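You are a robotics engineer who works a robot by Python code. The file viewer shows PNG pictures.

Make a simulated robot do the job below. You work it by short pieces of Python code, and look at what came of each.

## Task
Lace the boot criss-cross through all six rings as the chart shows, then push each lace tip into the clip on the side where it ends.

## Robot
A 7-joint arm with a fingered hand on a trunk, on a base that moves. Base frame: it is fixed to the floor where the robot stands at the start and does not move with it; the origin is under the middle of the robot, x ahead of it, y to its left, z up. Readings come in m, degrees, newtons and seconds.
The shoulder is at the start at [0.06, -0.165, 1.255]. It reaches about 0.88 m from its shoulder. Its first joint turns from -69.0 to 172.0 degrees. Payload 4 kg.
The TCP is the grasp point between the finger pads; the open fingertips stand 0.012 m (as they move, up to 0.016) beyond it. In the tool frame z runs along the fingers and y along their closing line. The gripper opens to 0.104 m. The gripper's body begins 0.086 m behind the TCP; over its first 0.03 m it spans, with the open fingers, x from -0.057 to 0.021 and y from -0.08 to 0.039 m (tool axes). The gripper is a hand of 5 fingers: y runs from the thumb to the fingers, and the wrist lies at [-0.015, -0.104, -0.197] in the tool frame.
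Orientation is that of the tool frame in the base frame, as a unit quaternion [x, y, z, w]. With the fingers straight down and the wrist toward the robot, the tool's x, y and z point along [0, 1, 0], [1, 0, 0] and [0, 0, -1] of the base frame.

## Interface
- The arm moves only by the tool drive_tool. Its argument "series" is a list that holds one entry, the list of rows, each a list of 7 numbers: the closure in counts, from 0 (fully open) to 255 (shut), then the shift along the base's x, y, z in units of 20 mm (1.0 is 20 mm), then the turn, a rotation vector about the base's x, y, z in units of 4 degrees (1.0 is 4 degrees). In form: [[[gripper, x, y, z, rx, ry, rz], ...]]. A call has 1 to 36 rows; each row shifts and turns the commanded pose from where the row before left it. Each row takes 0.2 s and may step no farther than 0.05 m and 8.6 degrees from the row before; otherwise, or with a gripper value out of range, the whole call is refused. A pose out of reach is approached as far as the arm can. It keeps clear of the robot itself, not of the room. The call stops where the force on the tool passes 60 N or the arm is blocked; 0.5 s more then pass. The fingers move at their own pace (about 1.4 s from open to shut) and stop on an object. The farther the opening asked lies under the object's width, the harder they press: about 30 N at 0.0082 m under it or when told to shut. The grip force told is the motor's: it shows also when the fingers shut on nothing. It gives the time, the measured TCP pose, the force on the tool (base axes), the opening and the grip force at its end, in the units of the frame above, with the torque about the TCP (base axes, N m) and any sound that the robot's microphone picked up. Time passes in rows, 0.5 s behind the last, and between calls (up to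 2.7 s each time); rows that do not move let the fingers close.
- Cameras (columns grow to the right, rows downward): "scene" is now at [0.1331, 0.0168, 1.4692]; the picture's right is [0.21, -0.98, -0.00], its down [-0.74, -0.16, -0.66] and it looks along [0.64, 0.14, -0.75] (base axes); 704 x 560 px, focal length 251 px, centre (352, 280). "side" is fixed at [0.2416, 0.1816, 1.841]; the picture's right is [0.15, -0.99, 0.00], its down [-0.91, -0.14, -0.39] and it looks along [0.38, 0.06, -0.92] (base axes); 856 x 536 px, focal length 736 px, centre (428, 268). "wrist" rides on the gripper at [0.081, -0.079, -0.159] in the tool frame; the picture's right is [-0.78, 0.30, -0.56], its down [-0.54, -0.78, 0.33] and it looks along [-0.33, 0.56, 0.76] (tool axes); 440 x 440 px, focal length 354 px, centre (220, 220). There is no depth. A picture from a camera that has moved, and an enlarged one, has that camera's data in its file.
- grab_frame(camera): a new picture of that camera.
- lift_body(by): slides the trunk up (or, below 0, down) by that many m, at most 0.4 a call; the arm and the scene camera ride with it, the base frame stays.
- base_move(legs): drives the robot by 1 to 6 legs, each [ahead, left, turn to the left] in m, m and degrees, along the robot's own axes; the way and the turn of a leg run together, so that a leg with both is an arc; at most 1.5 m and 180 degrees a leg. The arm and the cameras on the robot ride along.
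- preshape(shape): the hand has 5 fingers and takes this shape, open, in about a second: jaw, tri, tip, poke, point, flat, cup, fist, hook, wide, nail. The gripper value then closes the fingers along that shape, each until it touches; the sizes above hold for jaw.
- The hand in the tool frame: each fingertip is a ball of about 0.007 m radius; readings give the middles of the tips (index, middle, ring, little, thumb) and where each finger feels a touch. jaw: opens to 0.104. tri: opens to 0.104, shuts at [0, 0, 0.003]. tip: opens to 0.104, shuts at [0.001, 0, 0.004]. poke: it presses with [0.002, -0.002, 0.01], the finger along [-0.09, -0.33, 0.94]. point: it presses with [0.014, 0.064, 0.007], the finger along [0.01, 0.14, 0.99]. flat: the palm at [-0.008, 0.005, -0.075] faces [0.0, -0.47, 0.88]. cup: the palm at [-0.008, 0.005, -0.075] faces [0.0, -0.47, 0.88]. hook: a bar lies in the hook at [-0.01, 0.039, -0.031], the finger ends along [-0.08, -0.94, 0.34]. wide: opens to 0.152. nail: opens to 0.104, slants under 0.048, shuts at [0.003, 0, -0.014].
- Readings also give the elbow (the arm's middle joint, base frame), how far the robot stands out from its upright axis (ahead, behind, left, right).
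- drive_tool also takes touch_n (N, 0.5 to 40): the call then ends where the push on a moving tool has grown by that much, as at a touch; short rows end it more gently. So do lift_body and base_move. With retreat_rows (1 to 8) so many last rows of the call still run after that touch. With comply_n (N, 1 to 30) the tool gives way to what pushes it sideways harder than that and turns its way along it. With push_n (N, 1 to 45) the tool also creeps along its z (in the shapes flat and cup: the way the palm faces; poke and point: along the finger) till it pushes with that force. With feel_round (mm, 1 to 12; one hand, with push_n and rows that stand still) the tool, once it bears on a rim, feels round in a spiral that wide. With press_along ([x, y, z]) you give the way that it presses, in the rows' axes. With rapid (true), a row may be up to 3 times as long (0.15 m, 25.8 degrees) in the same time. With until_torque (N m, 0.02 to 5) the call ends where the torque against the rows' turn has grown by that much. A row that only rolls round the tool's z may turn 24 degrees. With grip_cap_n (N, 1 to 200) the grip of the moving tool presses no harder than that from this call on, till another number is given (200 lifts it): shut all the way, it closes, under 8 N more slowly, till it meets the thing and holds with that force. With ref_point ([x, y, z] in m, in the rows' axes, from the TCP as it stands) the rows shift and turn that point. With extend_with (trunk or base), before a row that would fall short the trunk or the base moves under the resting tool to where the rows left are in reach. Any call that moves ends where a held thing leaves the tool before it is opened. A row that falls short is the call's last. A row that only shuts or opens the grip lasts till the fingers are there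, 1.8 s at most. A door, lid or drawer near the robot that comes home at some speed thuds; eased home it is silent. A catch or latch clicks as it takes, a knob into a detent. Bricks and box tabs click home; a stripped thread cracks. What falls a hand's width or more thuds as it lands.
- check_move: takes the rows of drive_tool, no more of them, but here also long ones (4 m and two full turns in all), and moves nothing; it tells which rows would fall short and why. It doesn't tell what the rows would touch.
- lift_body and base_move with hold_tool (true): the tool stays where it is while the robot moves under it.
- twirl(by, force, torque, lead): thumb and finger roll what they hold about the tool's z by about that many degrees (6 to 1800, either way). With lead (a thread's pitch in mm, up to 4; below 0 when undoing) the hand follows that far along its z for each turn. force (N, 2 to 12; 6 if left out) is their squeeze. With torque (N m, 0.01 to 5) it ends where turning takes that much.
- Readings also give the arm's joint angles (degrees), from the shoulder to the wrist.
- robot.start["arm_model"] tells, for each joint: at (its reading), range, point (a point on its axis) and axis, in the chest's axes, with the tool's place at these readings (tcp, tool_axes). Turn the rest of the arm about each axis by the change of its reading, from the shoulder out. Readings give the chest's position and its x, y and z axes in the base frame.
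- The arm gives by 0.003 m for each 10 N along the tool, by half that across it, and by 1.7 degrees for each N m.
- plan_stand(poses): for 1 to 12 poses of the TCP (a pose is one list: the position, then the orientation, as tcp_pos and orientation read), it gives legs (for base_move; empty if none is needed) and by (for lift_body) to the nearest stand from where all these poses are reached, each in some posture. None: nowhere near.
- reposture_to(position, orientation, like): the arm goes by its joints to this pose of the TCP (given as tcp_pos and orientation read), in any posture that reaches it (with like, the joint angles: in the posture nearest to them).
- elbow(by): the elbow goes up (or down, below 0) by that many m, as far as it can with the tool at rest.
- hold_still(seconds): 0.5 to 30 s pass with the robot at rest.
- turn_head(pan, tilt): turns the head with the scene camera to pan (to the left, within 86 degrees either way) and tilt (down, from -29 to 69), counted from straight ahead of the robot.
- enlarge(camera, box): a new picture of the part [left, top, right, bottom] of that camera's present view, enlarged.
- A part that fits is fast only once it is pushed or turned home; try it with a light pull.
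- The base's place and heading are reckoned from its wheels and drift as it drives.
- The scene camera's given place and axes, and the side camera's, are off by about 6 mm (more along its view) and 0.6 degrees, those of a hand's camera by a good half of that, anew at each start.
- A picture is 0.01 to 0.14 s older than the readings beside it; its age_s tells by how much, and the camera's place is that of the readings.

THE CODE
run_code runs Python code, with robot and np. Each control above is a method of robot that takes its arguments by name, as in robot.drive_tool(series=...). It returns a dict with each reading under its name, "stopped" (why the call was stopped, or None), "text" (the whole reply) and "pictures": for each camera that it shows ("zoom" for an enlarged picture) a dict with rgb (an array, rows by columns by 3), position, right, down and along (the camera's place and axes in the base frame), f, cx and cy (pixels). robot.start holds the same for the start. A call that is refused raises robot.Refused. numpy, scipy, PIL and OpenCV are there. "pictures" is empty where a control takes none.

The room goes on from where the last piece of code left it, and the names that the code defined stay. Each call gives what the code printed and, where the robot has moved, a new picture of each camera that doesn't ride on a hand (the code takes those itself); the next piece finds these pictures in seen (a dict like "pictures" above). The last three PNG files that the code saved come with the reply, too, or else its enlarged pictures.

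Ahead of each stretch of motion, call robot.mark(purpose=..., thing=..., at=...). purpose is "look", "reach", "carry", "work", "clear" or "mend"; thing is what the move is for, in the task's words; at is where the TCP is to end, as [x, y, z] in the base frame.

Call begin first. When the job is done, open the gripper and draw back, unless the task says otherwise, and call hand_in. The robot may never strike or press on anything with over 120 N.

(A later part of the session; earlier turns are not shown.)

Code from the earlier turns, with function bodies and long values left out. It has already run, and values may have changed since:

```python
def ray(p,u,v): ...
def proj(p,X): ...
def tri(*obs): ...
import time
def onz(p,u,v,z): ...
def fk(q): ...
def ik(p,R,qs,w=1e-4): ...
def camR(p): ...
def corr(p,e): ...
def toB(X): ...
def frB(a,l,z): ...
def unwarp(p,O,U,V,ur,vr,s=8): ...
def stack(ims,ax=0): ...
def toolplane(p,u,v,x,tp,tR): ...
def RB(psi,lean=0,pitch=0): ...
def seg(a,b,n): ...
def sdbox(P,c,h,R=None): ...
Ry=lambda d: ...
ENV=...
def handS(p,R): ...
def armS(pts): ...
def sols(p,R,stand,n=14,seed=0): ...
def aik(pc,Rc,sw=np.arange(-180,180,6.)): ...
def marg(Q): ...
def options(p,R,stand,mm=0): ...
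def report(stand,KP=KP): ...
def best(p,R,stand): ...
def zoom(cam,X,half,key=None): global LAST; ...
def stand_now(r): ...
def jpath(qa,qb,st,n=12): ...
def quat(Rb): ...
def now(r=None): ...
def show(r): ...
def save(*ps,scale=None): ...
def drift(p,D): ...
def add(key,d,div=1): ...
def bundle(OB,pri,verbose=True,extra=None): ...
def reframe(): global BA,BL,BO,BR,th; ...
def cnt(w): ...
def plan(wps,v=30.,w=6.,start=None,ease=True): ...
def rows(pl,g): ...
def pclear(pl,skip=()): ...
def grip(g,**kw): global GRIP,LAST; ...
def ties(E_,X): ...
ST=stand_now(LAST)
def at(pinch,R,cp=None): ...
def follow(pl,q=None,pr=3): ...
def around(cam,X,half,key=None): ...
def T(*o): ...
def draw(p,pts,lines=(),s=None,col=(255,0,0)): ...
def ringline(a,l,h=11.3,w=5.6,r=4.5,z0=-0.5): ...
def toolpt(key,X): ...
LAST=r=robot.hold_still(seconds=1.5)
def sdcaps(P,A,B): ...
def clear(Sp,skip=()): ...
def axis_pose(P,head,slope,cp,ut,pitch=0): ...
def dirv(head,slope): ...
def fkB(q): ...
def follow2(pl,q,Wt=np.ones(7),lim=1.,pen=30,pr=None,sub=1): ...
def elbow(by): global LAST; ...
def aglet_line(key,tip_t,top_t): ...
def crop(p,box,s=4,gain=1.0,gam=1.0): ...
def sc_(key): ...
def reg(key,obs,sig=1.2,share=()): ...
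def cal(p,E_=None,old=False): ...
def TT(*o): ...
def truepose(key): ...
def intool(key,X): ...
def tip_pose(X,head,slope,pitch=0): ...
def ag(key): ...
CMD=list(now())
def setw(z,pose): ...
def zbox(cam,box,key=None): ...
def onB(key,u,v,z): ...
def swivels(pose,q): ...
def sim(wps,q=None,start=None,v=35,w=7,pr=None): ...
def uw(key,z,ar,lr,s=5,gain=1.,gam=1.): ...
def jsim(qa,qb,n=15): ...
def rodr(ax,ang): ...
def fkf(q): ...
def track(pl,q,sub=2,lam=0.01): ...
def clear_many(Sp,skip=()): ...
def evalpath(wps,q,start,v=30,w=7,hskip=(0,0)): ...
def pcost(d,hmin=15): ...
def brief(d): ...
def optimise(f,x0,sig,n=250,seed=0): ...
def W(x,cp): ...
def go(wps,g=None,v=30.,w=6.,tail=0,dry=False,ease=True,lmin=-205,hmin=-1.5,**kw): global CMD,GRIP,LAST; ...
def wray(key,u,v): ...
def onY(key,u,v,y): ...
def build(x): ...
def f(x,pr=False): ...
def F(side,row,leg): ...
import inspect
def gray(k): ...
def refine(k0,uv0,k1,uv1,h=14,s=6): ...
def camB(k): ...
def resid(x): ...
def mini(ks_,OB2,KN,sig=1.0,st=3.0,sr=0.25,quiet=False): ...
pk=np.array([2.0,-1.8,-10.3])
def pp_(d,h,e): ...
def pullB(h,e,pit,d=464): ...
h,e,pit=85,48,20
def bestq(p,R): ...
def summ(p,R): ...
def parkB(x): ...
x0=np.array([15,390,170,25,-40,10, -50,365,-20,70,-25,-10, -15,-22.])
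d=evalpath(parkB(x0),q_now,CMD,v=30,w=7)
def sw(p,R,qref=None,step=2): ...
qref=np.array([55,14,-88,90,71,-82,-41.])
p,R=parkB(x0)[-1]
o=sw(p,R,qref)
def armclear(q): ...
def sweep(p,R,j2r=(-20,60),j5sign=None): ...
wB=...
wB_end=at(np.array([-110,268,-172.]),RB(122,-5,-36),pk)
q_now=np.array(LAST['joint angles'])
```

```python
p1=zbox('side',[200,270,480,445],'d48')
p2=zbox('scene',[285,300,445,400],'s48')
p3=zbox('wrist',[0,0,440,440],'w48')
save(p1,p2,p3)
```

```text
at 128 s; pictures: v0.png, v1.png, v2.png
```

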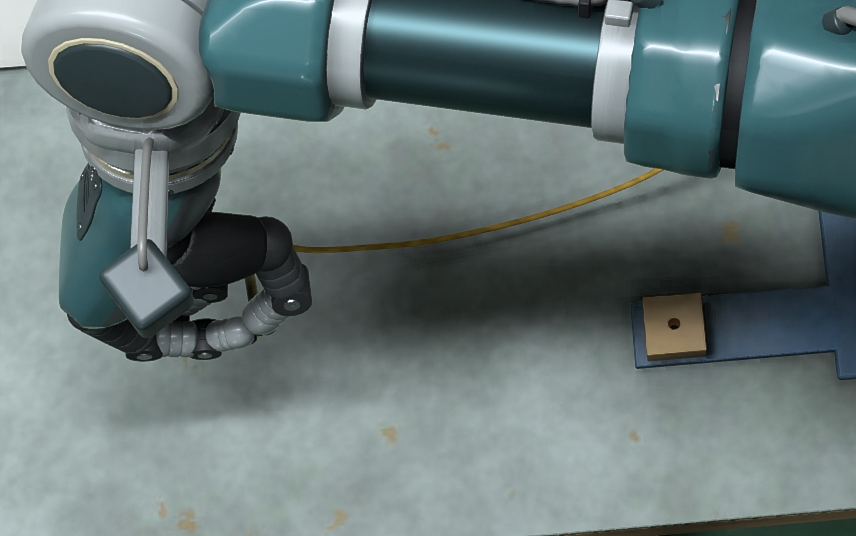

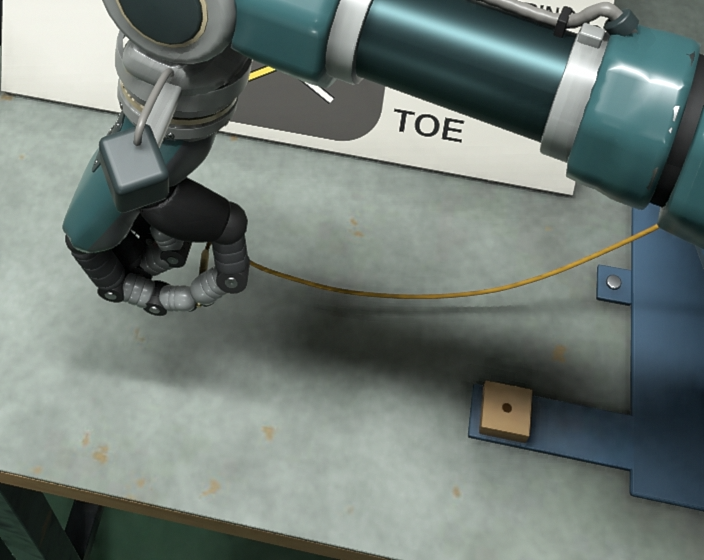

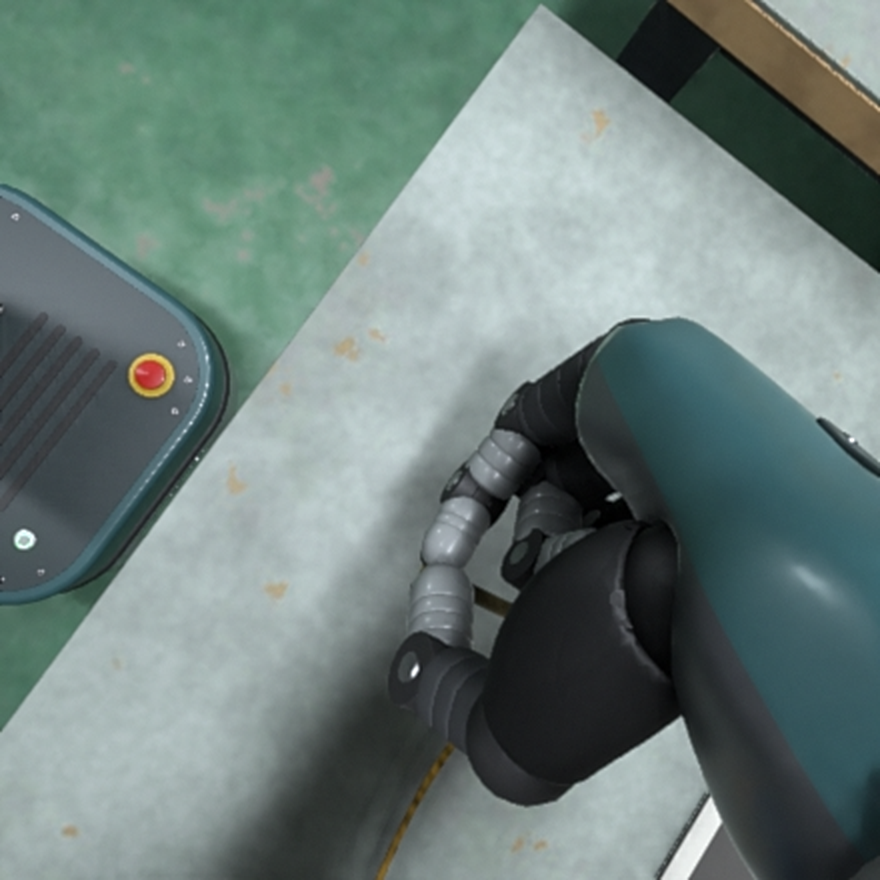

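```python
w=[at(np.array([-88,305,-160.]),RB(116,-8,-24),pk),at(np.array([-108,272,-183.]),RB(124,-3,-20),pk)]
print(brief(evalpath(w,q_now,CMD,v=20,w=6)))
r=go(w,v=20,w=6,tail=1)
q_now=np.array(LAST['joint angles']); print(armclear(q_now))
p1=zbox('side',[200,270,480,445],'d49')
p2=zbox('scene',[285,300,445,420],'s49')
save(p1,p2)
```

```text
{'hand': 6.0, 'arm': 18.0, 'el': -29.0, 'm': 26.0, 'err': 0.0, 'step': 5.0, 'L': 176.0, 'q': [56.0, 14.0, -90.0, 88.0, 75.0, -76.0, -46.0], 'elb': [-137.0, -29.0, 84.0], 'n': 8}
rows 9 hand ((5.9, 'table'), 7, 8) elbow l min -29 joint margin 26 err 0.2 arm (13.6, 'toe') end [  56.   14.  -90.   88.   75.  -76.  -46. -137.  -29.   84.]
t 130.7 stop None tcpB [-107.3  274.  -192.7] F [-0.5, -0.8, 0.3] w 0.0002 gf 4.0 q [55.4, 17.3, -91.7, 95.3, 69.4, -71.3, -45.3] elbow [-138.  -47.   87.] tips [0.0039, 0.003, -0.0137] [0.0019, -0.0098, -0.0146] chestz 1.2556
    touch: [[0.0011, -0.0007, -0.0091], -, -, -, [0.0008, -0.0045, -0.0095]]
    joints allow a turn about the tool's z of: [170.0, -150.0]
read-cmd [-1.51  2.75  0.63] [ 0.04 -0.2  -0.08]
(16.1, 'toe')
at 131 s; pictures: scene, side, v0.png, v1.png
```

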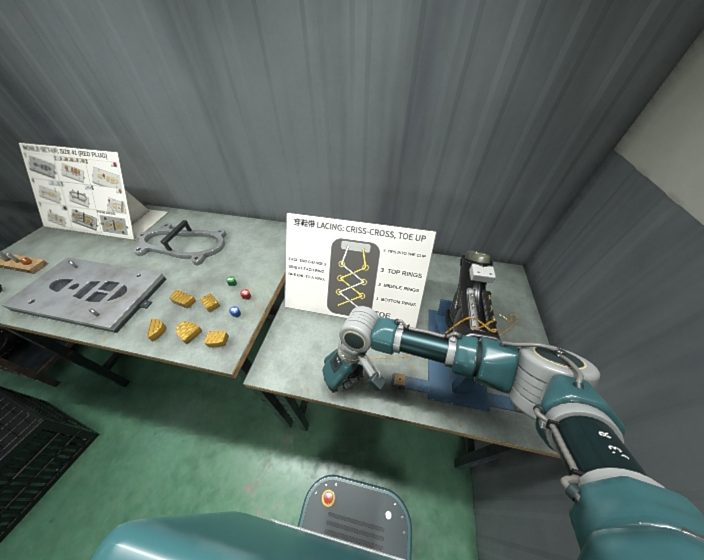

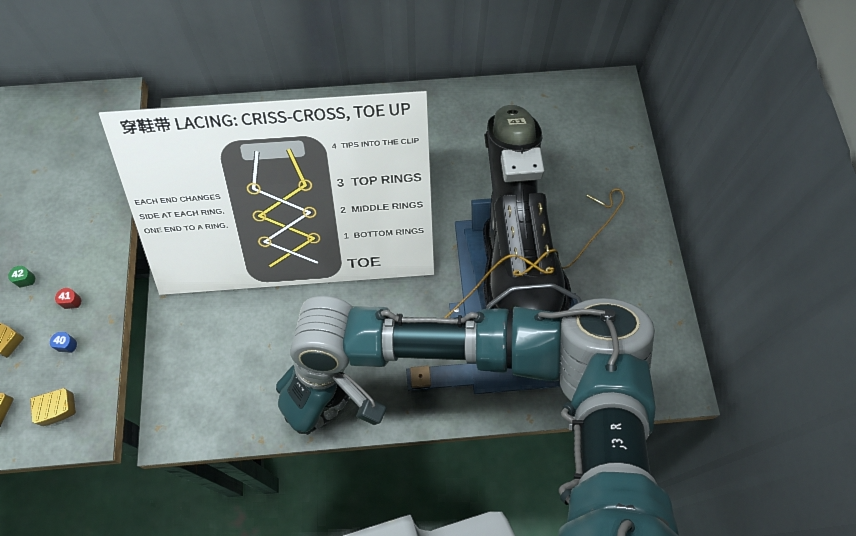

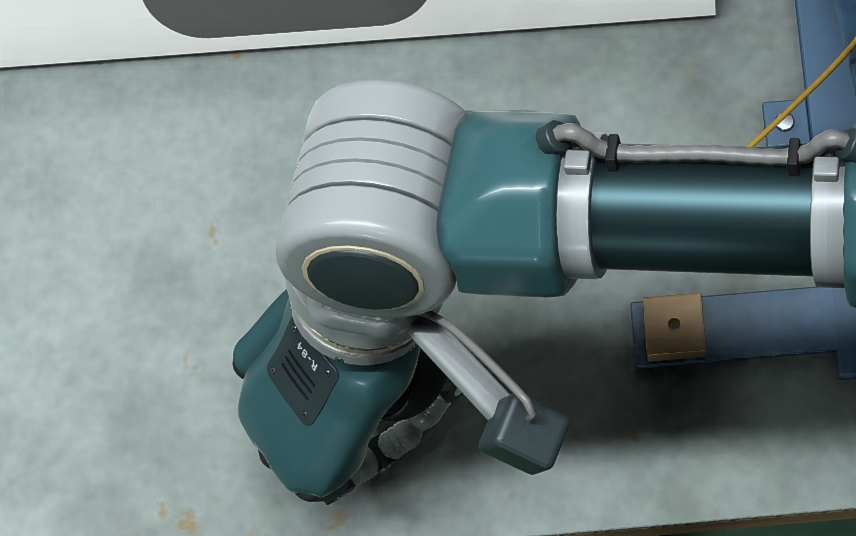

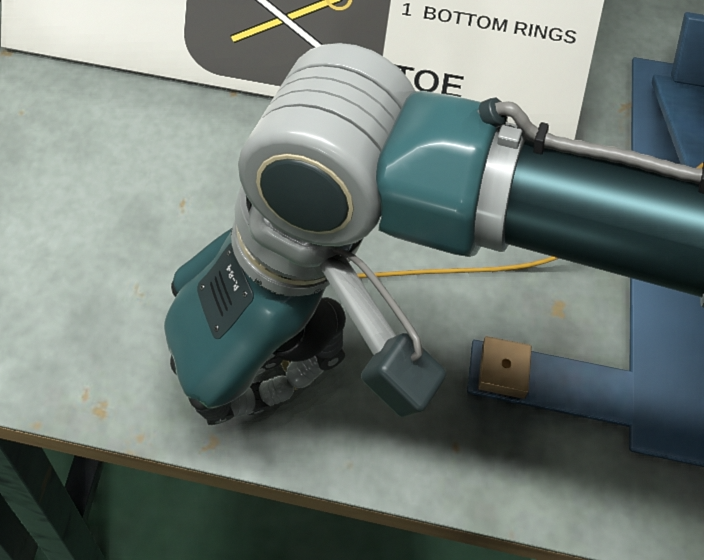

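```python
robot.mark(purpose="clear", thing="lace tip laid on the table", at=[float(x) for x in frB(*CMD[0])])
r=grip(cnt(13))
p1=around('side',frB(195,-170,-199),45,'d50')
p2=around('scene',frB(195,-170,-199),45,'s50')
p3=zbox('wrist',[90,170,330,410],'w50')
save(uw('d50',-199,(150,240),(-215,-125),8),uw('s50',-199,(150,240),(-215,-125),8),p3)
```

```text
t 132.2 stop None tcpB [-107.4  274.  -192.8] F [-0.4, 0.3, -0.5] w 0.0128 gf 0.1 q [55.4, 17.3, -91.7, 95.3, 69.4, -71.3, -45.3] elbow [-142.  -48.   84.] tips [0.0033, 0.0132, -0.0137] [0.0018, -0.0142, -0.0153] chestz 1.2556
    mean force: [0.03, -0.05, -0.15]
    joints allow a turn about the tool's z of: [170.0, -150.0]
at 132 s; pictures: scene, side, v0.png, v1.png, v2.png
```

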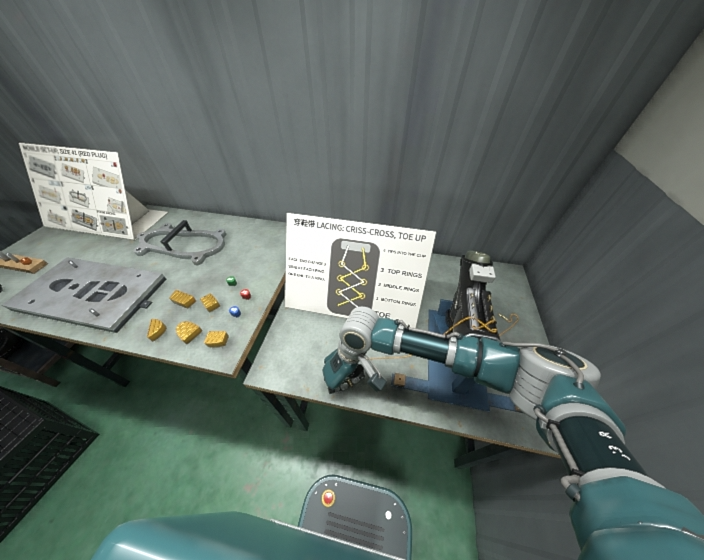

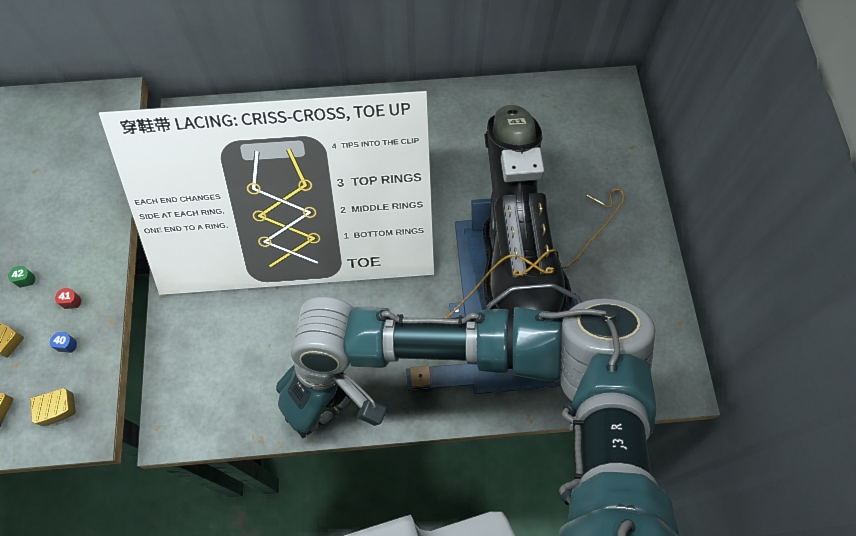

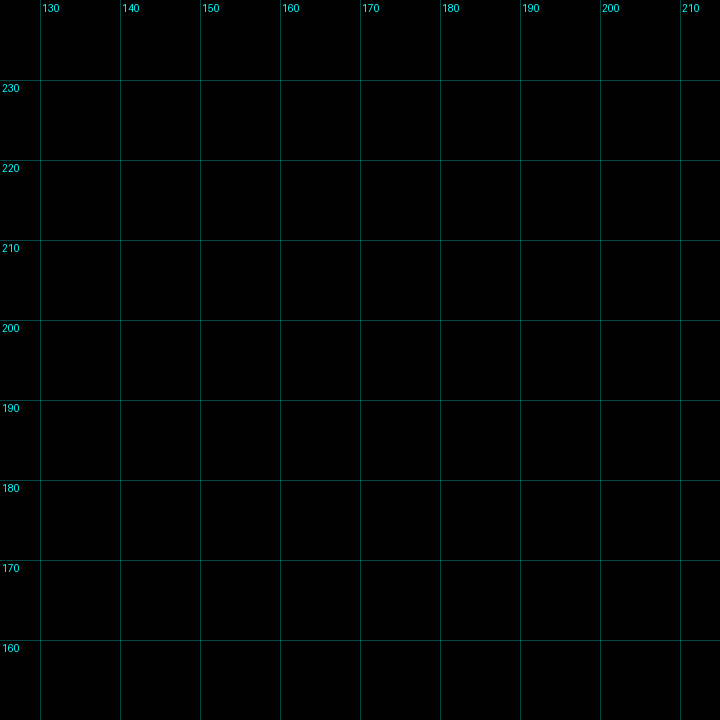

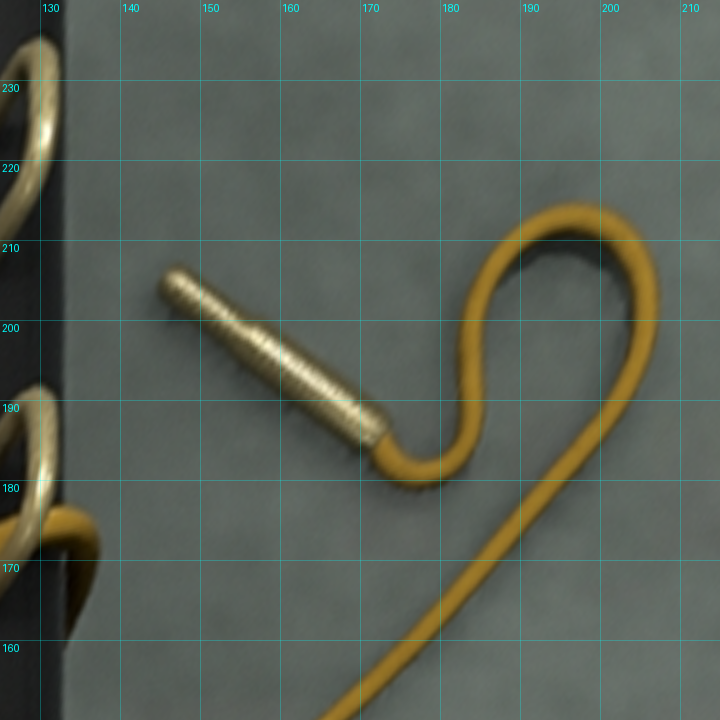

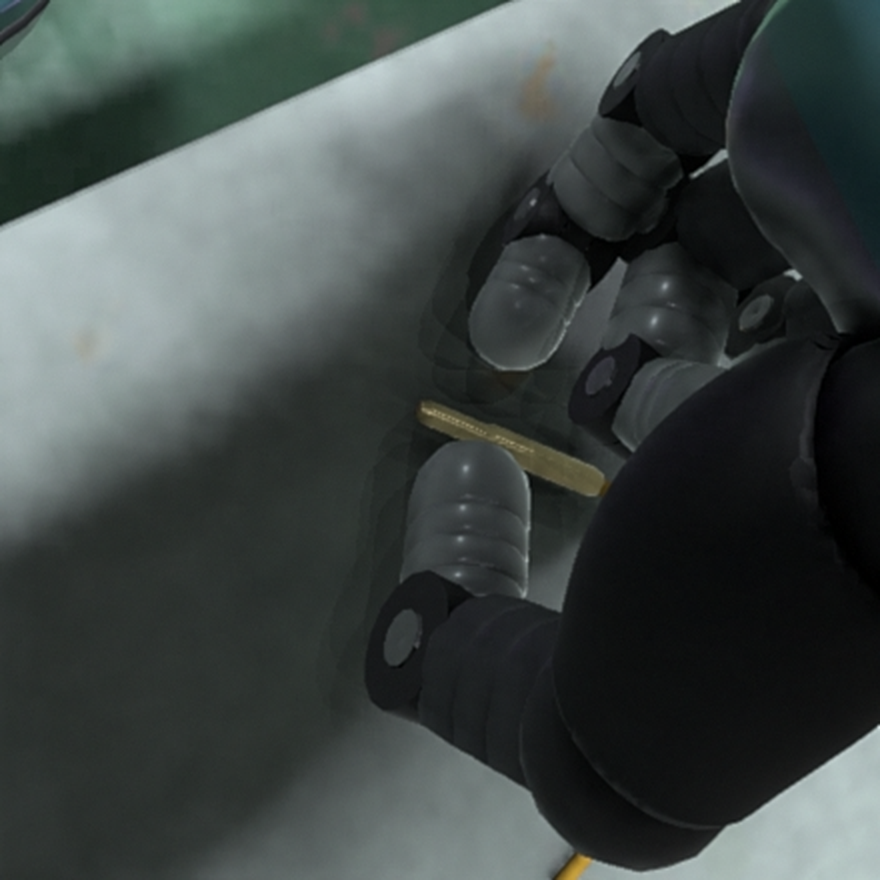

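```python
p,R=truepose('w50')
tB=onB('w50',420,408,-199.3); rB=onB('w50',600,487,-198.9); print('B tip',tB,'rear',rB,np.linalg.norm(tB-rB),np.degrees(np.arctan2(*(tB-rB)[1::-1])))
CPT=np.array([2.5,-0.8,-9.3])   # rod centre with the nails on the table
for psi in (-15,-22,-30):
  for ln in (-8,-12,-15):
    pz=at(np.array([189,-168.5,-198.8]),RB(psi,ln,4),CPT)
    S_=handS(*pz)
    print(psi,ln,'cam',clear(S_[-7:-4]),'curled',clear(S_[21:34]),'wrist',clear(S_[34:41]),summ(*pz))
for q,e_,c in sweep(*at(np.array([189,-168.5,-198.8]),RB(-22,-12,4),CPT),j5sign=-1)[::2]: print(np.round(q),np.round(e_),c)
```

```text
B tip [-110.4  270.4 -199.3] rear [ -84.1  292.2 -198.9] 34.162698956610576 -140.34475482089343
-15 -8 cam (19.5, 'boot') curled (13.4, 'table') wrist (44.4, 'wall') m 53 q [ 58.  47. -90.  55.  57. -20.  49.]
-15 -12 cam (26.5, 'hangR') curled (9.8, 'table') wrist (32.0, 'wall') m 52 q [ 57.  48. -89.  54.  69. -17.  39.]
-15 -15 cam (30.6, 'hangR') curled (6.9, 'table') wrist (23.0, 'wall') m 50 q [ 60.  48. -96.  52.  84. -13.  30.]
-22 -8 cam (8.7, 'shaft') curled (13.4, 'table') wrist (41.8, 'hangR') m 56 q [ 59.  47. -91.  58.  44. -25.  68.]
-22 -12 cam (21.3, 'shaft') curled (9.8, 'table') wrist (43.6, 'table') m 55 q [ 58.  48. -89.  57.  49. -21.  64.]
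-22 -15 cam (30.3, 'boot') curled (6.9, 'table') wrist (38.8, 'wall') m 54 q [ 57.  48. -89.  56.  55. -18.  60.]
-30 -8 cam (-2.6, 'shaft') curled (13.4, 'table') wrist (26.2, 'hangR') m 58 q [ 55.  46. -84.  60.  35. -33.  78.]
-30 -12 cam (8.4, 'shaft') curled (9.8, 'table') wrist (34.9, 'hangR') m 57 q [ 54.  47. -82.  59.  37. -29.  77.]
-30 -15 cam (17.4, 'shaft') curled (6.9, 'table') wrist (40.9, 'table') m 57 q [ 57.  48. -90.  59.  38. -24.  83.]
[  81.   39. -144.   57.   13.   -8.  139.] [-150. -172.  215.] (42.9, 'wall')
[  76.   43. -130.   57.   37.  -10.  104.] [-168. -188.  199.] (27.2, 'wall')
[  70.   46. -114.   57.   46.  -14.   84.] [-186. -199.  178.] (16.4, 'wall')
[ 62.  48. -98.  57.  49. -19.  70.] [-203. -204.  155.] (11.0, 'wall')
[ 53.  48. -81.  57.  49. -23.  59.] [-218. -204.  130.] (11.4, 'wall')
[ 46.  46. -65.  57.  47. -28.  50.] [-231. -198.  105.] (17.4, 'wall')
[ 39.  43. -50.  57.  44. -32.  41.] [-242. -186.   80.] (28.7, 'wall')
[ 34.  39. -36.  57.  40. -36.  33.] [-249. -170.   57.] (45.0, 'wall')
[ 31.  34. -23.  57.  35. -39.  26.] [-253. -149.   37.] (46.3, 'plate')
[ 29.  29. -11.  57.  31. -42.  18.] [-253. -126.   20.] (32.9, 'plate')
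[ 28.  23.  -0.  57.  26. -45.  11.] [-249. -100.    7.] (19.0, 'plate')
[ 29.  18.  10.  57.  20. -47.   3.] [-242.  -73.   -1.] (2.4, 'plate')
[ 30.  13.  20.  57.  15. -49.  -4.] [-231.  -45.   -3.] (-14.9, 'plate')
[ 33.   8.  31.  57.   9. -50. -12.] [-218.  -20.   -1.] (-29.3, 'plate')
[ 36.   3.  41.  57.   3. -51. -19.] [-202.    4.    7.] (-36.5, 'plate')
[ 40.  -1.  52.  57.  -2. -51. -27.] [-185.   24.   20.] (-37.3, 'toe')
[ 45.  -4.  62.  57.  -8. -51. -34.] [-167.   40.   37.] (-43.3, 'toe')
[ 50.  -6.  73.  57. -14. -50. -42.] [-150.   50.   57.] (-40.1, 'toe')
[ 55.  -7.  85.  57. -19. -48. -49.] [-133.   56.   80.] (-30.0, 'toe')
[ 61.  -7.  96.  57. -24. -46. -57.] [-117.   55.  105.] (-17.8, 'toe')
[ 66.  -6. 107.  57. -30. -43. -64.] [-104.   49.  130.] (-4.8, 'toe')
[ 71.  -4. 118.  57. -34. -40. -72.] [-93.  38. 155.] (8.3, 'toe')
[ 76.  -1. 129.  57. -39. -36. -80.] [-86.  22. 178.] (17.5, 'toe')
[ 80.   3. 140.  57. -43. -33. -87.] [-83.   1. 199.] (27.0, 'toe')
at 132 s; pictures: none, as the robot has not moved
```

```python
q_now=np.array(LAST['joint angles'])
ENV['hangL']=(np.array([5,70,-110.]),np.array([20,18,90.]),None)
hovA=at(np.array([189,-168.5,-172.]),RB(-21,-12,4),CPT)
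def bA(x):
    return [at(np.array([-106,272,-150.]),RB(120,-3,-20),pk),W(x[0:6],pk),W(x[6:12],pk),W(x[12:18],pk),hovA]
print(W(np.array([1,2,3,10,5,2.]),pk), at(np.array([1,2,3.]),RB(10,5,2),pk))
x0=np.array([-50,190,70,70,-10,0, 70,-40,150,10,-10,15, 175,-165,-20,-18,-12,8.])
d=evalpath(bA(x0),q_now,CMD,v=35,w=7.5,hskip=(2,0)); print(brief(d),pcost(d))
```

```text
[(array([ 3.6201, -0.4727, -7.0175]), array([[-0.17  ,  0.9842,  0.0494],
       [ 0.9816,  0.1735, -0.0798],
       [-0.0871,  0.0349, -0.9956]]))] (array([ 3.6201, -0.4727, -7.0175]), array([[-0.17  ,  0.9842,  0.0494],
       [ 0.9816,  0.1735, -0.0798],
       [-0.0871,  0.0349, -0.9956]]))
Traceback (most recent call last):
  File "code120", line 8, in <module>
    d=evalpath(bA(x0),q_now,CMD,v=35,w=7.5,hskip=(2,0)); print(brief(d),pcost(d))
  File "code70", line 30, in evalpath
    pl=plan(wps,v,w,start=start);o,P_=track(pl,q);n=len(o)
  File "code23", line 20, in plan
    P=np.array([p0]+[np.array(x[0],float) for x in wps]);Rs=Rot.from_matrix([R0_]+[x[1] for x in wps])
                     ~~~~~~~~^^^^^^^^^^^^
ValueError: setting an array element with a sequence. The requested array has an inhomogeneous shape after 2 dimensions. The detected shape was (2, 3) + inhomogeneous part.
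at 132 s; pictures: none, as the robot has not moved
```

```python
def bA(x):
    return [at(np.array([-106,272,-150.]),RB(120,-3,-20),pk)]+W(x,pk)+[hovA]
d=evalpath(bA(x0),q_now,CMD,v=35,w=7.5,hskip=(2,0)); print(brief(d),pcost(d))
t0=time.time()
def fA(x):
    d=evalpath(bA(x),q_now,CMD,v=35,w=7.5,hskip=(2,0))
    return pcost(d,hmin=20)+max(0,-d['el']-175)*3+max(0,35-d['arm'])*3
res=optimise(fA,x0,np.array([25,30,30,12,8,10]*3,float),n=250)
print(time.time()-t0,res)
```

```text
{'hand': 23.0, 'arm': 25.0, 'el': -292.0, 'm': 26.0, 'err': 0.0, 'step': 6.0, 'L': 1265.0, 'q': [44.0, 49.0, -60.0, 59.0, 62.0, -26.0, 37.0], 'elb': [-244.0, -211.0, 110.0], 'n': 30} 2079.566118210135
12.131864547729492 (array([ -81.0532,  260.8476,  -60.1891,   23.5607,   22.9836,   11.6982,  121.0831,   -2.3834,  132.3333,   -4.4068,   -1.5353,  -15.0338,  189.1605,
       -148.467 , -124.4629,   -4.4981,  -10.9127,  -17.5005]), np.float64(1276.2051256683242))
at 132 s; pictures: none, as the robot has not moved
```

```python
d=evalpath(bA(res[0]),q_now,CMD,v=35,w=7.5,hskip=(2,0)); print(brief(d)); print(np.round(d['o'][::3]))
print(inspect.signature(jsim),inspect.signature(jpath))
```

```text
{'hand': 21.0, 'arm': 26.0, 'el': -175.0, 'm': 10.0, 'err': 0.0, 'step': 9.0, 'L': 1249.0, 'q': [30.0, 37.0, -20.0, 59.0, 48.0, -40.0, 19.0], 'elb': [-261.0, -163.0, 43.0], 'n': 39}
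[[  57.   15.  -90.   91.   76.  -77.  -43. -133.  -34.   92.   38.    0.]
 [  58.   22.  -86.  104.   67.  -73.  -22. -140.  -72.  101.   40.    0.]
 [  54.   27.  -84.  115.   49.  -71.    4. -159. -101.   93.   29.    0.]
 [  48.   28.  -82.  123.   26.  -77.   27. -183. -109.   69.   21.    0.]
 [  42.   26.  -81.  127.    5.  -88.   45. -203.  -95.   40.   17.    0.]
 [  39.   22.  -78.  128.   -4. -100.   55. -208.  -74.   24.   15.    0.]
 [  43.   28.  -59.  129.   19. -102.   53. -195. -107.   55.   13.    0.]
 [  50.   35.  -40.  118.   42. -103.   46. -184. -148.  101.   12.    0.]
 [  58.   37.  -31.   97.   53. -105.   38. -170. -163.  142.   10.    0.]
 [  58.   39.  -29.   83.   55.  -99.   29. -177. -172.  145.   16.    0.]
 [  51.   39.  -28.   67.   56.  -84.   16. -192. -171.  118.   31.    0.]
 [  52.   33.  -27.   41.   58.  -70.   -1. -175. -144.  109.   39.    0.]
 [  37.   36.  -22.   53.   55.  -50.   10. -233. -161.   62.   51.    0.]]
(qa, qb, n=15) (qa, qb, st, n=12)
at 132 s; pictures: none, as the robot has not moved
```

```python
def fA(x):
    d=evalpath(bA(x),q_now,CMD,v=35,w=7.5,hskip=(2,0))
    xx=x.reshape(3,6)
    return pcost(d,hmin=20)+max(0,-d['el']-170)*3+max(0,30-d['arm'])*3+max(0,14-d['m'])*6+1.0*np.abs(xx[:,4:]-[[0,0],[-5,0],[-12,0]]).sum()
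res2=optimise(fA,res[0],np.array([20,20,25,8,6,6]*3,float),n=500,seed=1)
print(np.round(res2[0].reshape(3,6)),res2[1])
d=evalpath(bA(res2[0]),q_now,CMD,v=35,w=7.5,hskip=(2,0)); print(brief(d)); print(np.round(d['o'][::3]))
```

```text
[[-107.  273. -144.   42.   14.   21.]
 [ 134.   -3.  100.  -13.   -1.   -7.]
 [ 207. -170. -126.  -16.   -9.   -7.]] 1247.7271367659728
{'hand': 22.0, 'arm': 27.0, 'el': -168.0, 'm': 15.0, 'err': 0.0, 'step': 10.0, 'L': 1183.0, 'q': [29.0, 33.0, -13.0, 59.0, 44.0, -42.0, 15.0], 'elb': [-260.0, -148.0, 31.0], 'n': 37}
[[  57.   15.  -90.   91.   76.  -77.  -43. -133.  -34.   93.   38.    0.]
 [  54.   23.  -86.  102.   68.  -68.  -27. -152.  -80.   88.   42.    0.]
 [  46.   31.  -82.  112.   49.  -58.   -6. -194. -123.   67.   32.    0.]
 [  32.   35.  -75.  119.   21.  -53.   15. -256. -142.   30.   25.    0.]
 [  14.   33.  -66.  122.   -9.  -51.   34. -337. -132.  -13.   22.    0.]
 [  11.   30.  -59.  125.  -10.  -62.   41. -346. -117.  -24.   19.    0.]
 [  20.   32.  -47.  129.   10.  -78.   43. -297. -130.   -1.   15.    0.]
 [  34.   34.  -32.  122.   31.  -91.   43. -238. -145.   44.   22.    0.]
 [  47.   34.  -25.  105.   39.  -99.   41. -193. -150.   91.   16.    0.]
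 [  49.   36.  -22.   91.   41.  -94.   36. -193. -161.  104.   21.    0.]
 [  44.   38.  -19.   73.   43.  -77.   24. -211. -168.   90.   38.    0.]
 [  44.   34.  -18.   51.   47.  -61.   10. -203. -149.   80.   49.    0.]
 [  29.   33.  -13.   59.   44.  -42.   15. -260. -148.   31.   56.    0.]]
at 132 s; pictures: none, as the robot has not moved
```

```python
x=np.array([-88,258,-75,32,17,14, 125,-5,115,-8,-2,-8, 197,-162,-110,-14,-10,-6.])
d=evalpath(bA(x),q_now,CMD,v=35,w=7.5,hskip=(2,0)); print(brief(d))
wA=bA(x)
assert d['el']>-195 and d['hand']>12 and d['m']>6
robot.mark(purpose="reach", thing="the other lace tip, lying on the table on the right", at=[float(v) for v in frB(*hovA[0])])
r=go(wA[:3],v=35,w=7.5)
q_now=np.array(LAST['joint angles']); print(armclear(q_now))
print(brief(evalpath(wA[3:],q_now,CMD,v=30,w=7)))
p2=around('scene',frB(-70,250,-199),90,'s51')
save(uw('s51',-199,(-150,90),(60,340),3))
```

```text
{'hand': 23.0, 'arm': 26.0, 'el': -195.0, 'm': 12.0, 'err': 0.0, 'step': 9.0, 'L': 1200.0, 'q': [31.0, 38.0, -24.0, 59.0, 49.0, -38.0, 21.0], 'elb': [-260.0, -169.0, 48.0], 'n': 36}
Traceback (most recent call last):
  File "code124", line 4, in <module>
    assert d['el']>-195 and d['hand']>12 and d['m']>6
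           ^^^^^^^^^^^^^^^^^^^^^^^^^^^^^^^^^^^^^^^^^^
AssertionError
at 132 s; pictures: none, as the robot has not moved
```

```python
x=np.array([-98,264,-100,32,17,21, 132,-3,105,-13,-1,-7, 203,-165,-120,-15,-9,-7.])
d=evalpath(bA(x),q_now,CMD,v=35,w=7.5,hskip=(2,0)); print(brief(d))
wA=bA(x)
assert d['el']>-185 and d['hand']>12 and d['m']>6
robot.mark(purpose="reach", thing="the other lace tip, lying on the table on the right", at=[float(v) for v in frB(*hovA[0])])
r=go(wA[:3],v=35,w=7.5)
q_now=np.array(LAST['joint angles']); print(armclear(q_now))
print(brief(evalpath(wA[3:],q_now,CMD,v=30,w=7)))
p2=around('scene',frB(-50,220,-199),150,'s51')
save(uw('s51',-199,(-150,90),(60,340),3))
```

```text
{'hand': 22.0, 'arm': 26.0, 'el': -170.0, 'm': 12.0, 'err': 0.0, 'step': 9.0, 'L': 1199.0, 'q': [29.0, 34.0, -14.0, 59.0, 45.0, -42.0, 15.0], 'elb': [-260.0, -150.0, 32.0], 'n': 37}
rows 27 hand ((18.7, 'shaft'), 24, 27) elbow l min -151 joint margin 12 err 0.3 arm (19.5, 'toe') end [  51.   34.  -25.   98.   40. -102.   41. -181. -151.  108.]
t 138.2 stop None tcpB [130.5  -1.5  96.3] F [0.1, -0.5, 0.0] w 0.0128 gf 0.1 q [51.2, 27.9, -22.3, 98.8, 29.3, -109.8, 34.7] elbow [-167. -115.   99.] tips [0.0033, 0.0132, -0.0137] [0.0018, -0.0142, -0.0153] chestz 1.2554
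    joints allow a turn about the tool's z of: [130.0, -130.0]
read-cmd [-1.61  3.35  1.73] [-0.09  0.15 -0.08]
(79.0, 'toe')
{'hand': 13.0, 'arm': 50.0, 'el': -142.0, 'm': 12.0, 'err': 0.0, 'step': 7.0, 'L': 392.0, 'q': [28.0, 29.0, -4.0, 59.0, 40.0, -46.0, 10.0], 'elb': [-257.0, -127.0, 18.0], 'n': 13}
at 138 s; pictures: scene, side, v0.png
```

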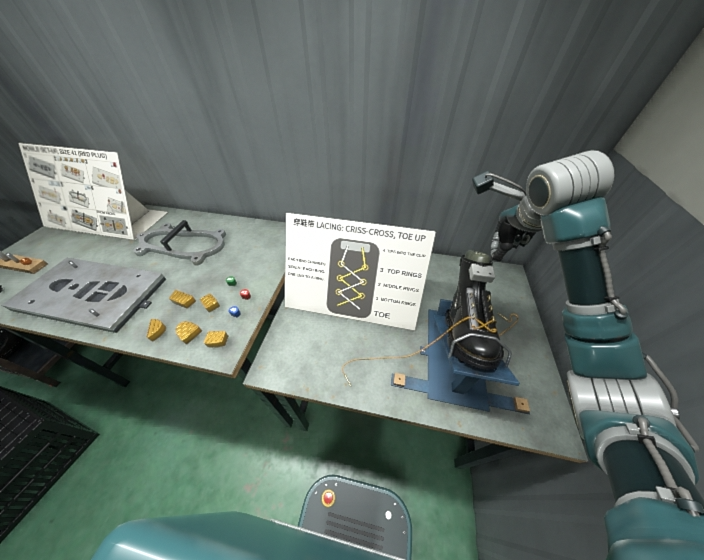

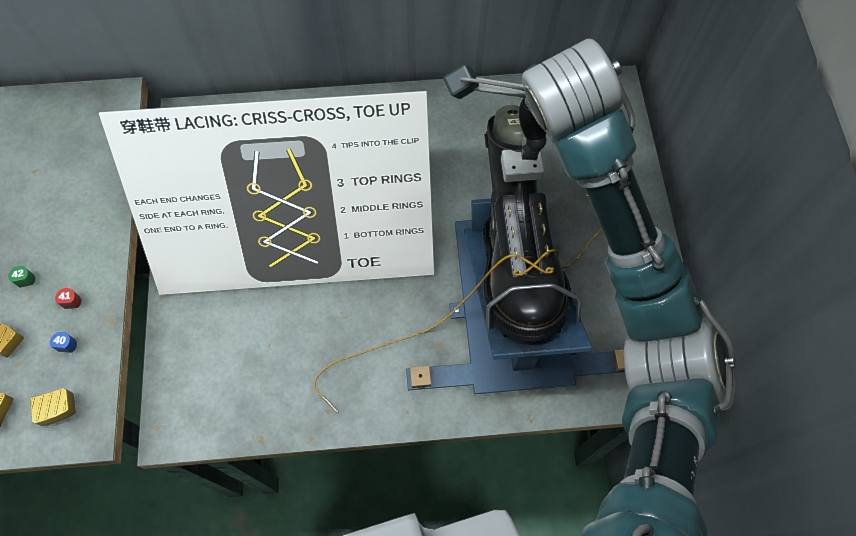

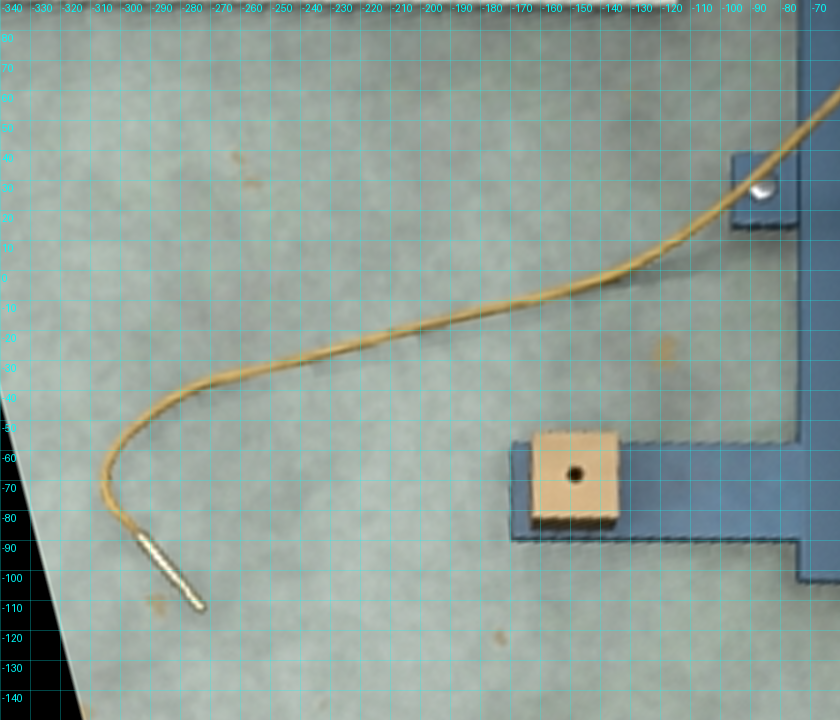

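```python
best=None
for W3 in ([200,-160,-90,-17,-11,0],[195,-150,-40,-15,-10,0],[190,-150,-20,-15,-10,2],[203,-165,-120,-15,-9,-7]):
    w=W(np.array(W3,float),pk)+[hovA]
    d=evalpath(w,q_now,CMD,v=30,w=7); print(W3,brief(d))
w=W(np.array([195,-150,-40,-15,-10,0.]),pk)+[hovA]
r=go(w,v=30,w=7,tail=1,hmin=8)
q_now=np.array(LAST['joint angles']); print(armclear(q_now))
p3=zbox('wrist',[90,170,330,410],'w52')
save(p3)
```

```text
[200, -160, -90, -17, -11, 0] {'hand': 16.0, 'arm': 50.0, 'el': -147.0, 'm': 12.0, 'err': 0.0, 'step': 6.0, 'L': 389.0, 'q': [28.0, 29.0, -4.0, 59.0, 40.0, -46.0, 9.0], 'elb': [-257.0, -126.0, 18.0], 'n': 13}
[195, -150, -40, -15, -10, 0] {'hand': 21.0, 'arm': 49.0, 'el': -150.0, 'm': 12.0, 'err': 0.0, 'step': 5.0, 'L': 394.0, 'q': [28.0, 28.0, -3.0, 59.0, 39.0, -46.0, 9.0], 'elb': [-257.0, -125.0, 17.0], 'n': 14}
[190, -150, -20, -15, -10, 2] {'hand': 22.0, 'arm': 49.0, 'el': -155.0, 'm': 12.0, 'err': 0.0, 'step': 5.0, 'L': 400.0, 'q': [28.0, 28.0, -3.0, 59.0, 39.0, -46.0, 9.0], 'elb': [-257.0, -124.0, 17.0], 'n': 14}
[203, -165, -120, -15, -9, -7] {'hand': 13.0, 'arm': 50.0, 'el': -142.0, 'm': 12.0, 'err': 0.0, 'step': 7.0, 'L': 392.0, 'q': [28.0, 29.0, -4.0, 59.0, 40.0, -46.0, 10.0], 'elb': [-257.0, -127.0, 18.0], 'n': 13}
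rows 15 hand ((21.2, 'shaft'), 11, 14) elbow l min -150 joint margin 12 err 0.3 arm (50.7, 'plate') end [  28.   28.   -3.   59.   39.  -46.    9. -257. -125.   17.]
t 143.2 stop None tcpB [ 187.8 -168.5 -182.2] F [0.5, 1.3, 0.0] w 0.0128 gf 0.1 q [27.4, 30.4, -9.8, 63.9, 29.8, -47.9, 19.7] elbow [-263. -133.   19.] tips [0.0033, 0.0132, -0.0137] [0.0018, -0.0142, -0.0153] chestz 1.2548
    joints allow a turn about the tool's z of: [90.0, -60.0]
read-cmd [-2.41  1.   -0.71] [-0.15  0.47 -0.12]
(40.4, 'plate')
at 143 s; pictures: scene, side, v0.png
```

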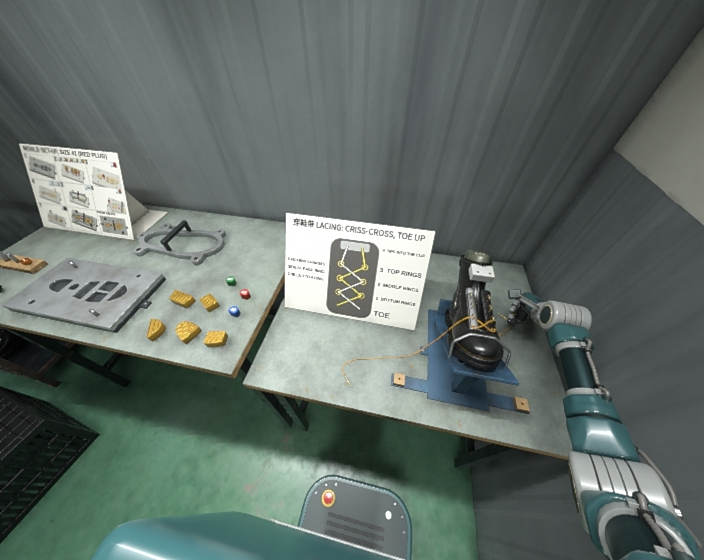

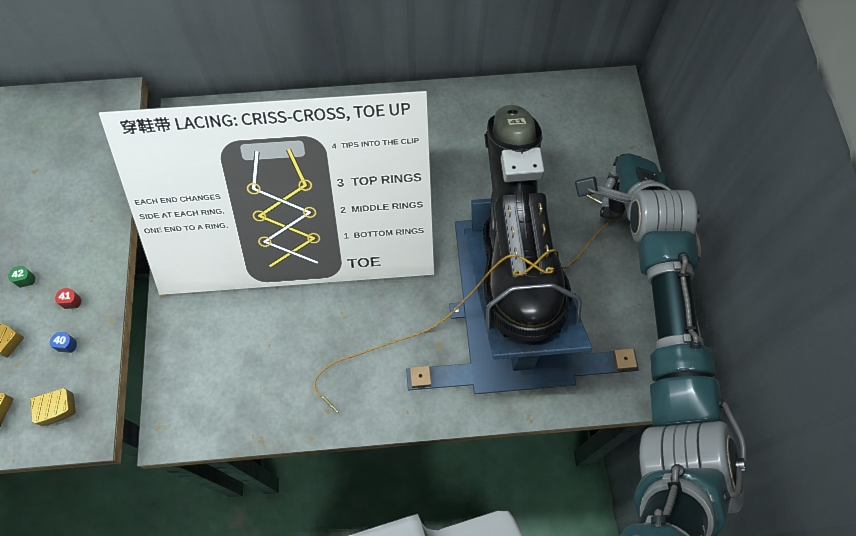

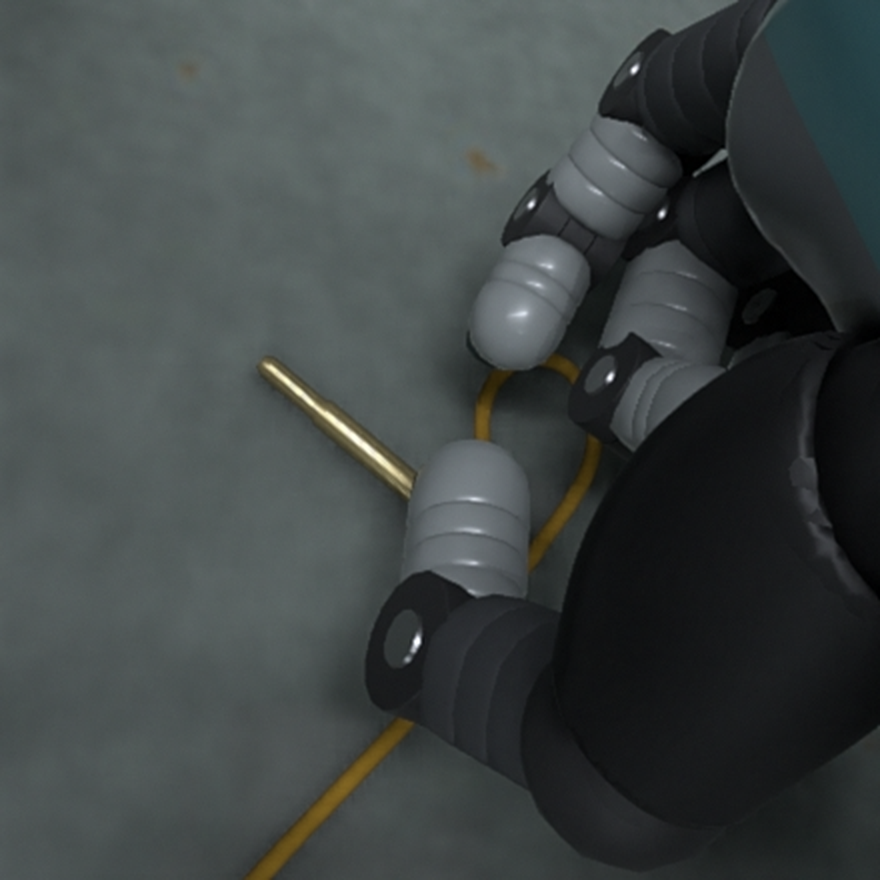

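```python
for z in (-197,-198.9,-201):
    t_=onB('w52',263,364,z); s_=onB('w52',324,412,z); m_=onB('w52',408,484,z)
    u=(t_-m_)/np.linalg.norm(t_-m_)
    print(z,t_,s_,m_,'head',np.degrees(np.arctan2(u[1],u[0])),'tip-sh',np.linalg.norm(t_-s_),'rear',t_-33*u)
print([onB('w52',u,v,-199.5) for u,v in [(483,430),(490,390),(540,362),(585,390),(595,460),(540,555),(400,730)]])
```

```text
-197 [ 205.3 -144.3 -197. ] [ 198.2 -154.4 -197. ] [ 187.5 -168.5 -197. ] head 53.66413543310804 tip-sh 12.345849504995604 rear [ 185.7469 -170.8834 -197.    ]
-198.9 [ 206.1 -144.8 -198.9] [ 199.  -155.1 -198.9] [ 188.2 -169.2 -198.9] head 53.73598358447553 tip-sh 12.509996003196786 rear [ 186.5803 -171.4079 -198.9   ]
-201 [ 207.1 -145.4 -201. ] [ 199.8 -155.8 -201. ] [ 188.9 -170.1 -201. ] head 53.61564818416412 tip-sh 12.706297651164949 rear [ 187.5244 -171.9668 -201.    ]
[array([ 198.8, -183.5, -199.5]), array([ 206.2, -185.4, -199.5]), array([ 212.7, -195.7, -199.5]), array([ 208.3, -204.3, -199.5]), array([ 195.3, -204.8, -199.5]), array([ 178.1, -192.4, -199.5]), array([ 151.3, -166.9, -199.5])]
at 143 s; pictures: none, as the robot has not moved
```

```python
Rp=RB(-21,-8.5,4)
PA=np.array([189.2,-167.9,-198.8])
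pz=at(PA,Rp,CPT); S_=handS(*pz); print('cam',clear(S_[-7:-4]),'wrist',clear(S_[34:41]))
r=go([at(PA+[0,0,5.5],Rp,CPT)],v=7,w=3,tail=1)
q_now=np.array(LAST['joint angles']); print(armclear(q_now))
p3=zbox('wrist',[110,200,290,380],'w53')
save(p3)
```

```text
cam (11.4, 'shaft') wrist (44.5, 'hangR')
rows 6 hand ((5.1, 'table'), 4, 5) elbow l min -136 joint margin 52 err 0.0 arm (41.5, 'plate') end [  29.   29.  -10.   56.   37.  -42.   13. -254. -129.   21.]
t 144.6 stop None tcpB [ 191.3 -168.  -201.1] F [-0.1, 0.2, -0.1] w 0.0128 gf 0.0 q [28.2, 28.8, -11.4, 60.9, 25.4, -46.0, 20.4] elbow [-255. -121.   18.] tips [0.0033, 0.0132, -0.0137] [0.0018, -0.0142, -0.0153] chestz 1.2548
    joints allow a turn about the tool's z of: [80.0, -60.0]
read-cmd [1.14 1.49 1.64] [-0.15  0.25 -0.  ]
(27.7, 'plate')
at 145 s; pictures: scene, side, v0.png
```

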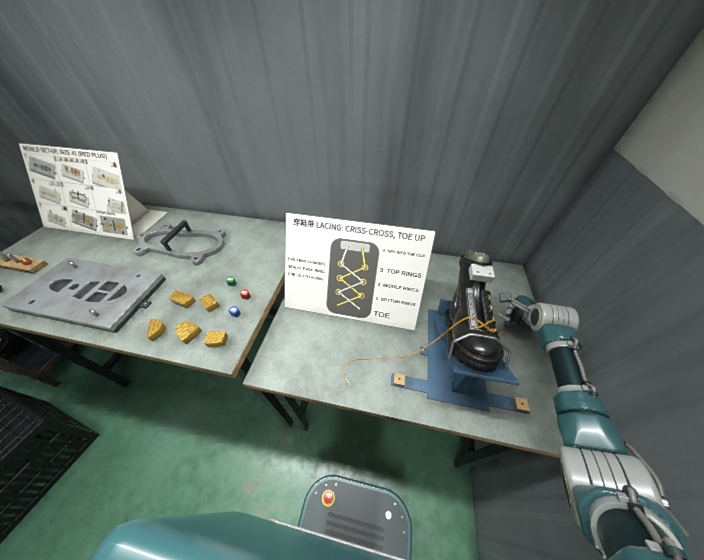

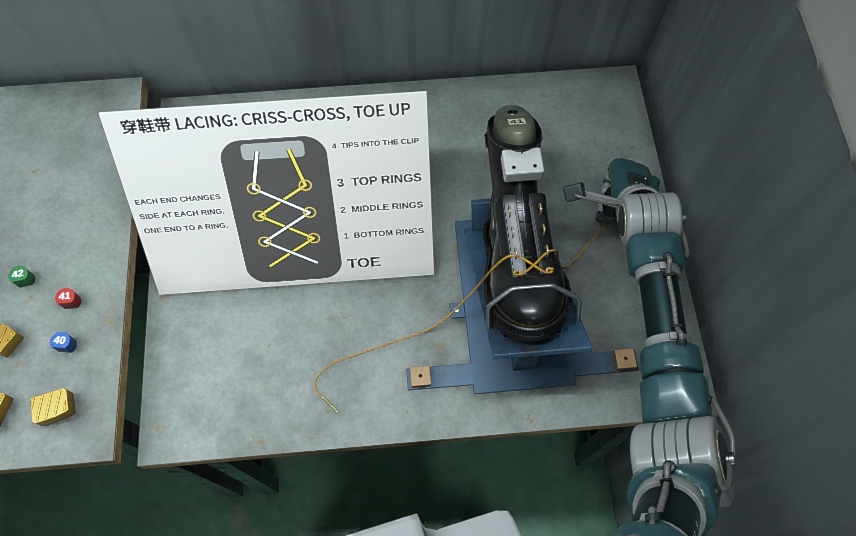

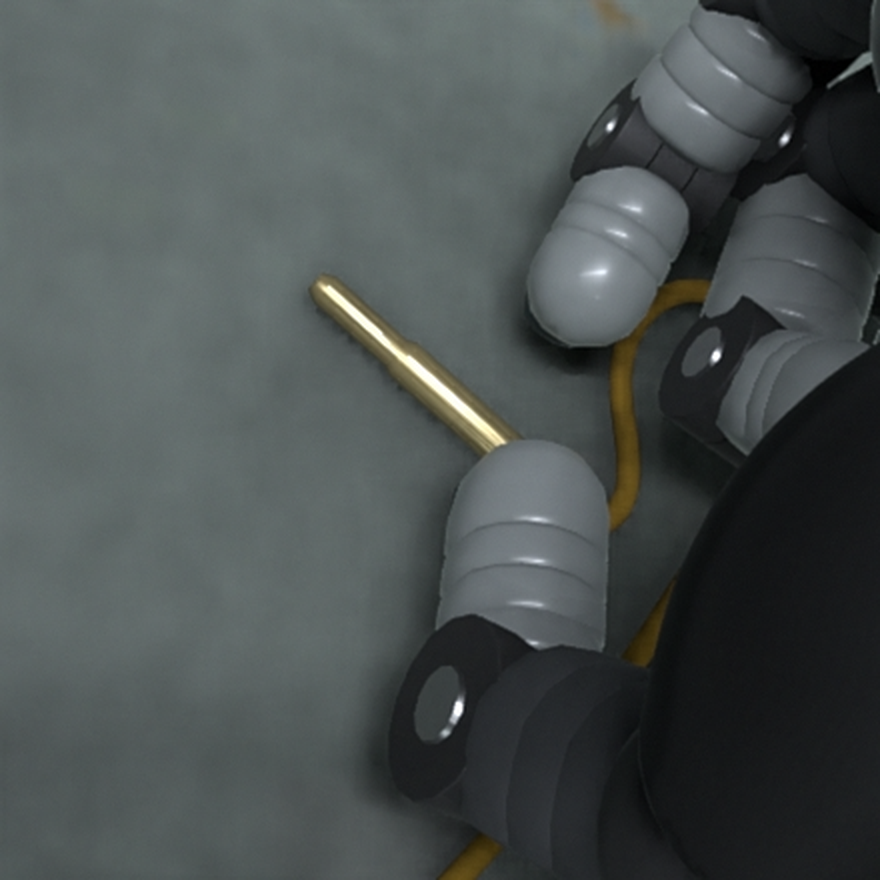

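```python
for z in (-198.9,-200.5,-202):
    t_=onB('w53',317,285,z); s_=onB('w53',403,360,z); m_=onB('w53',500,445,z)
    u=(t_-m_)/np.linalg.norm(t_-m_)
    print(z,t_,s_,'head',np.degrees(np.arctan2(u[1],u[0])),'rear',t_-33*u,'pinch',t_-28.5*u)
print(TT(('w52',263,364),('w53',317,285)))
```

```text
-198.9 [ 203.4 -145.2 -198.9] [ 196.  -155.4 -198.9] head 53.769062253147624 rear [ 183.8956 -171.8192 -198.9   ] pinch [ 186.5553 -168.1893 -198.9   ]
-200.5 [ 204.1 -145.8 -200.5] [ 196.6 -156.1 -200.5] head 53.678168885240744 rear [ 184.5534 -172.3882 -200.5   ] pinch [ 187.2189 -168.7625 -200.5   ]
-202 [ 204.8 -146.4 -202. ] [ 197.3 -156.8 -202. ] head 53.757403341381526 rear [ 185.2902 -173.0152 -202.    ] pinch [ 187.9506 -169.3858 -202.    ]
(array([ 204. , -144.5, -197.1]), [0.0013, 0.0013])
at 145 s; pictures: none, as the robot has not moved
```

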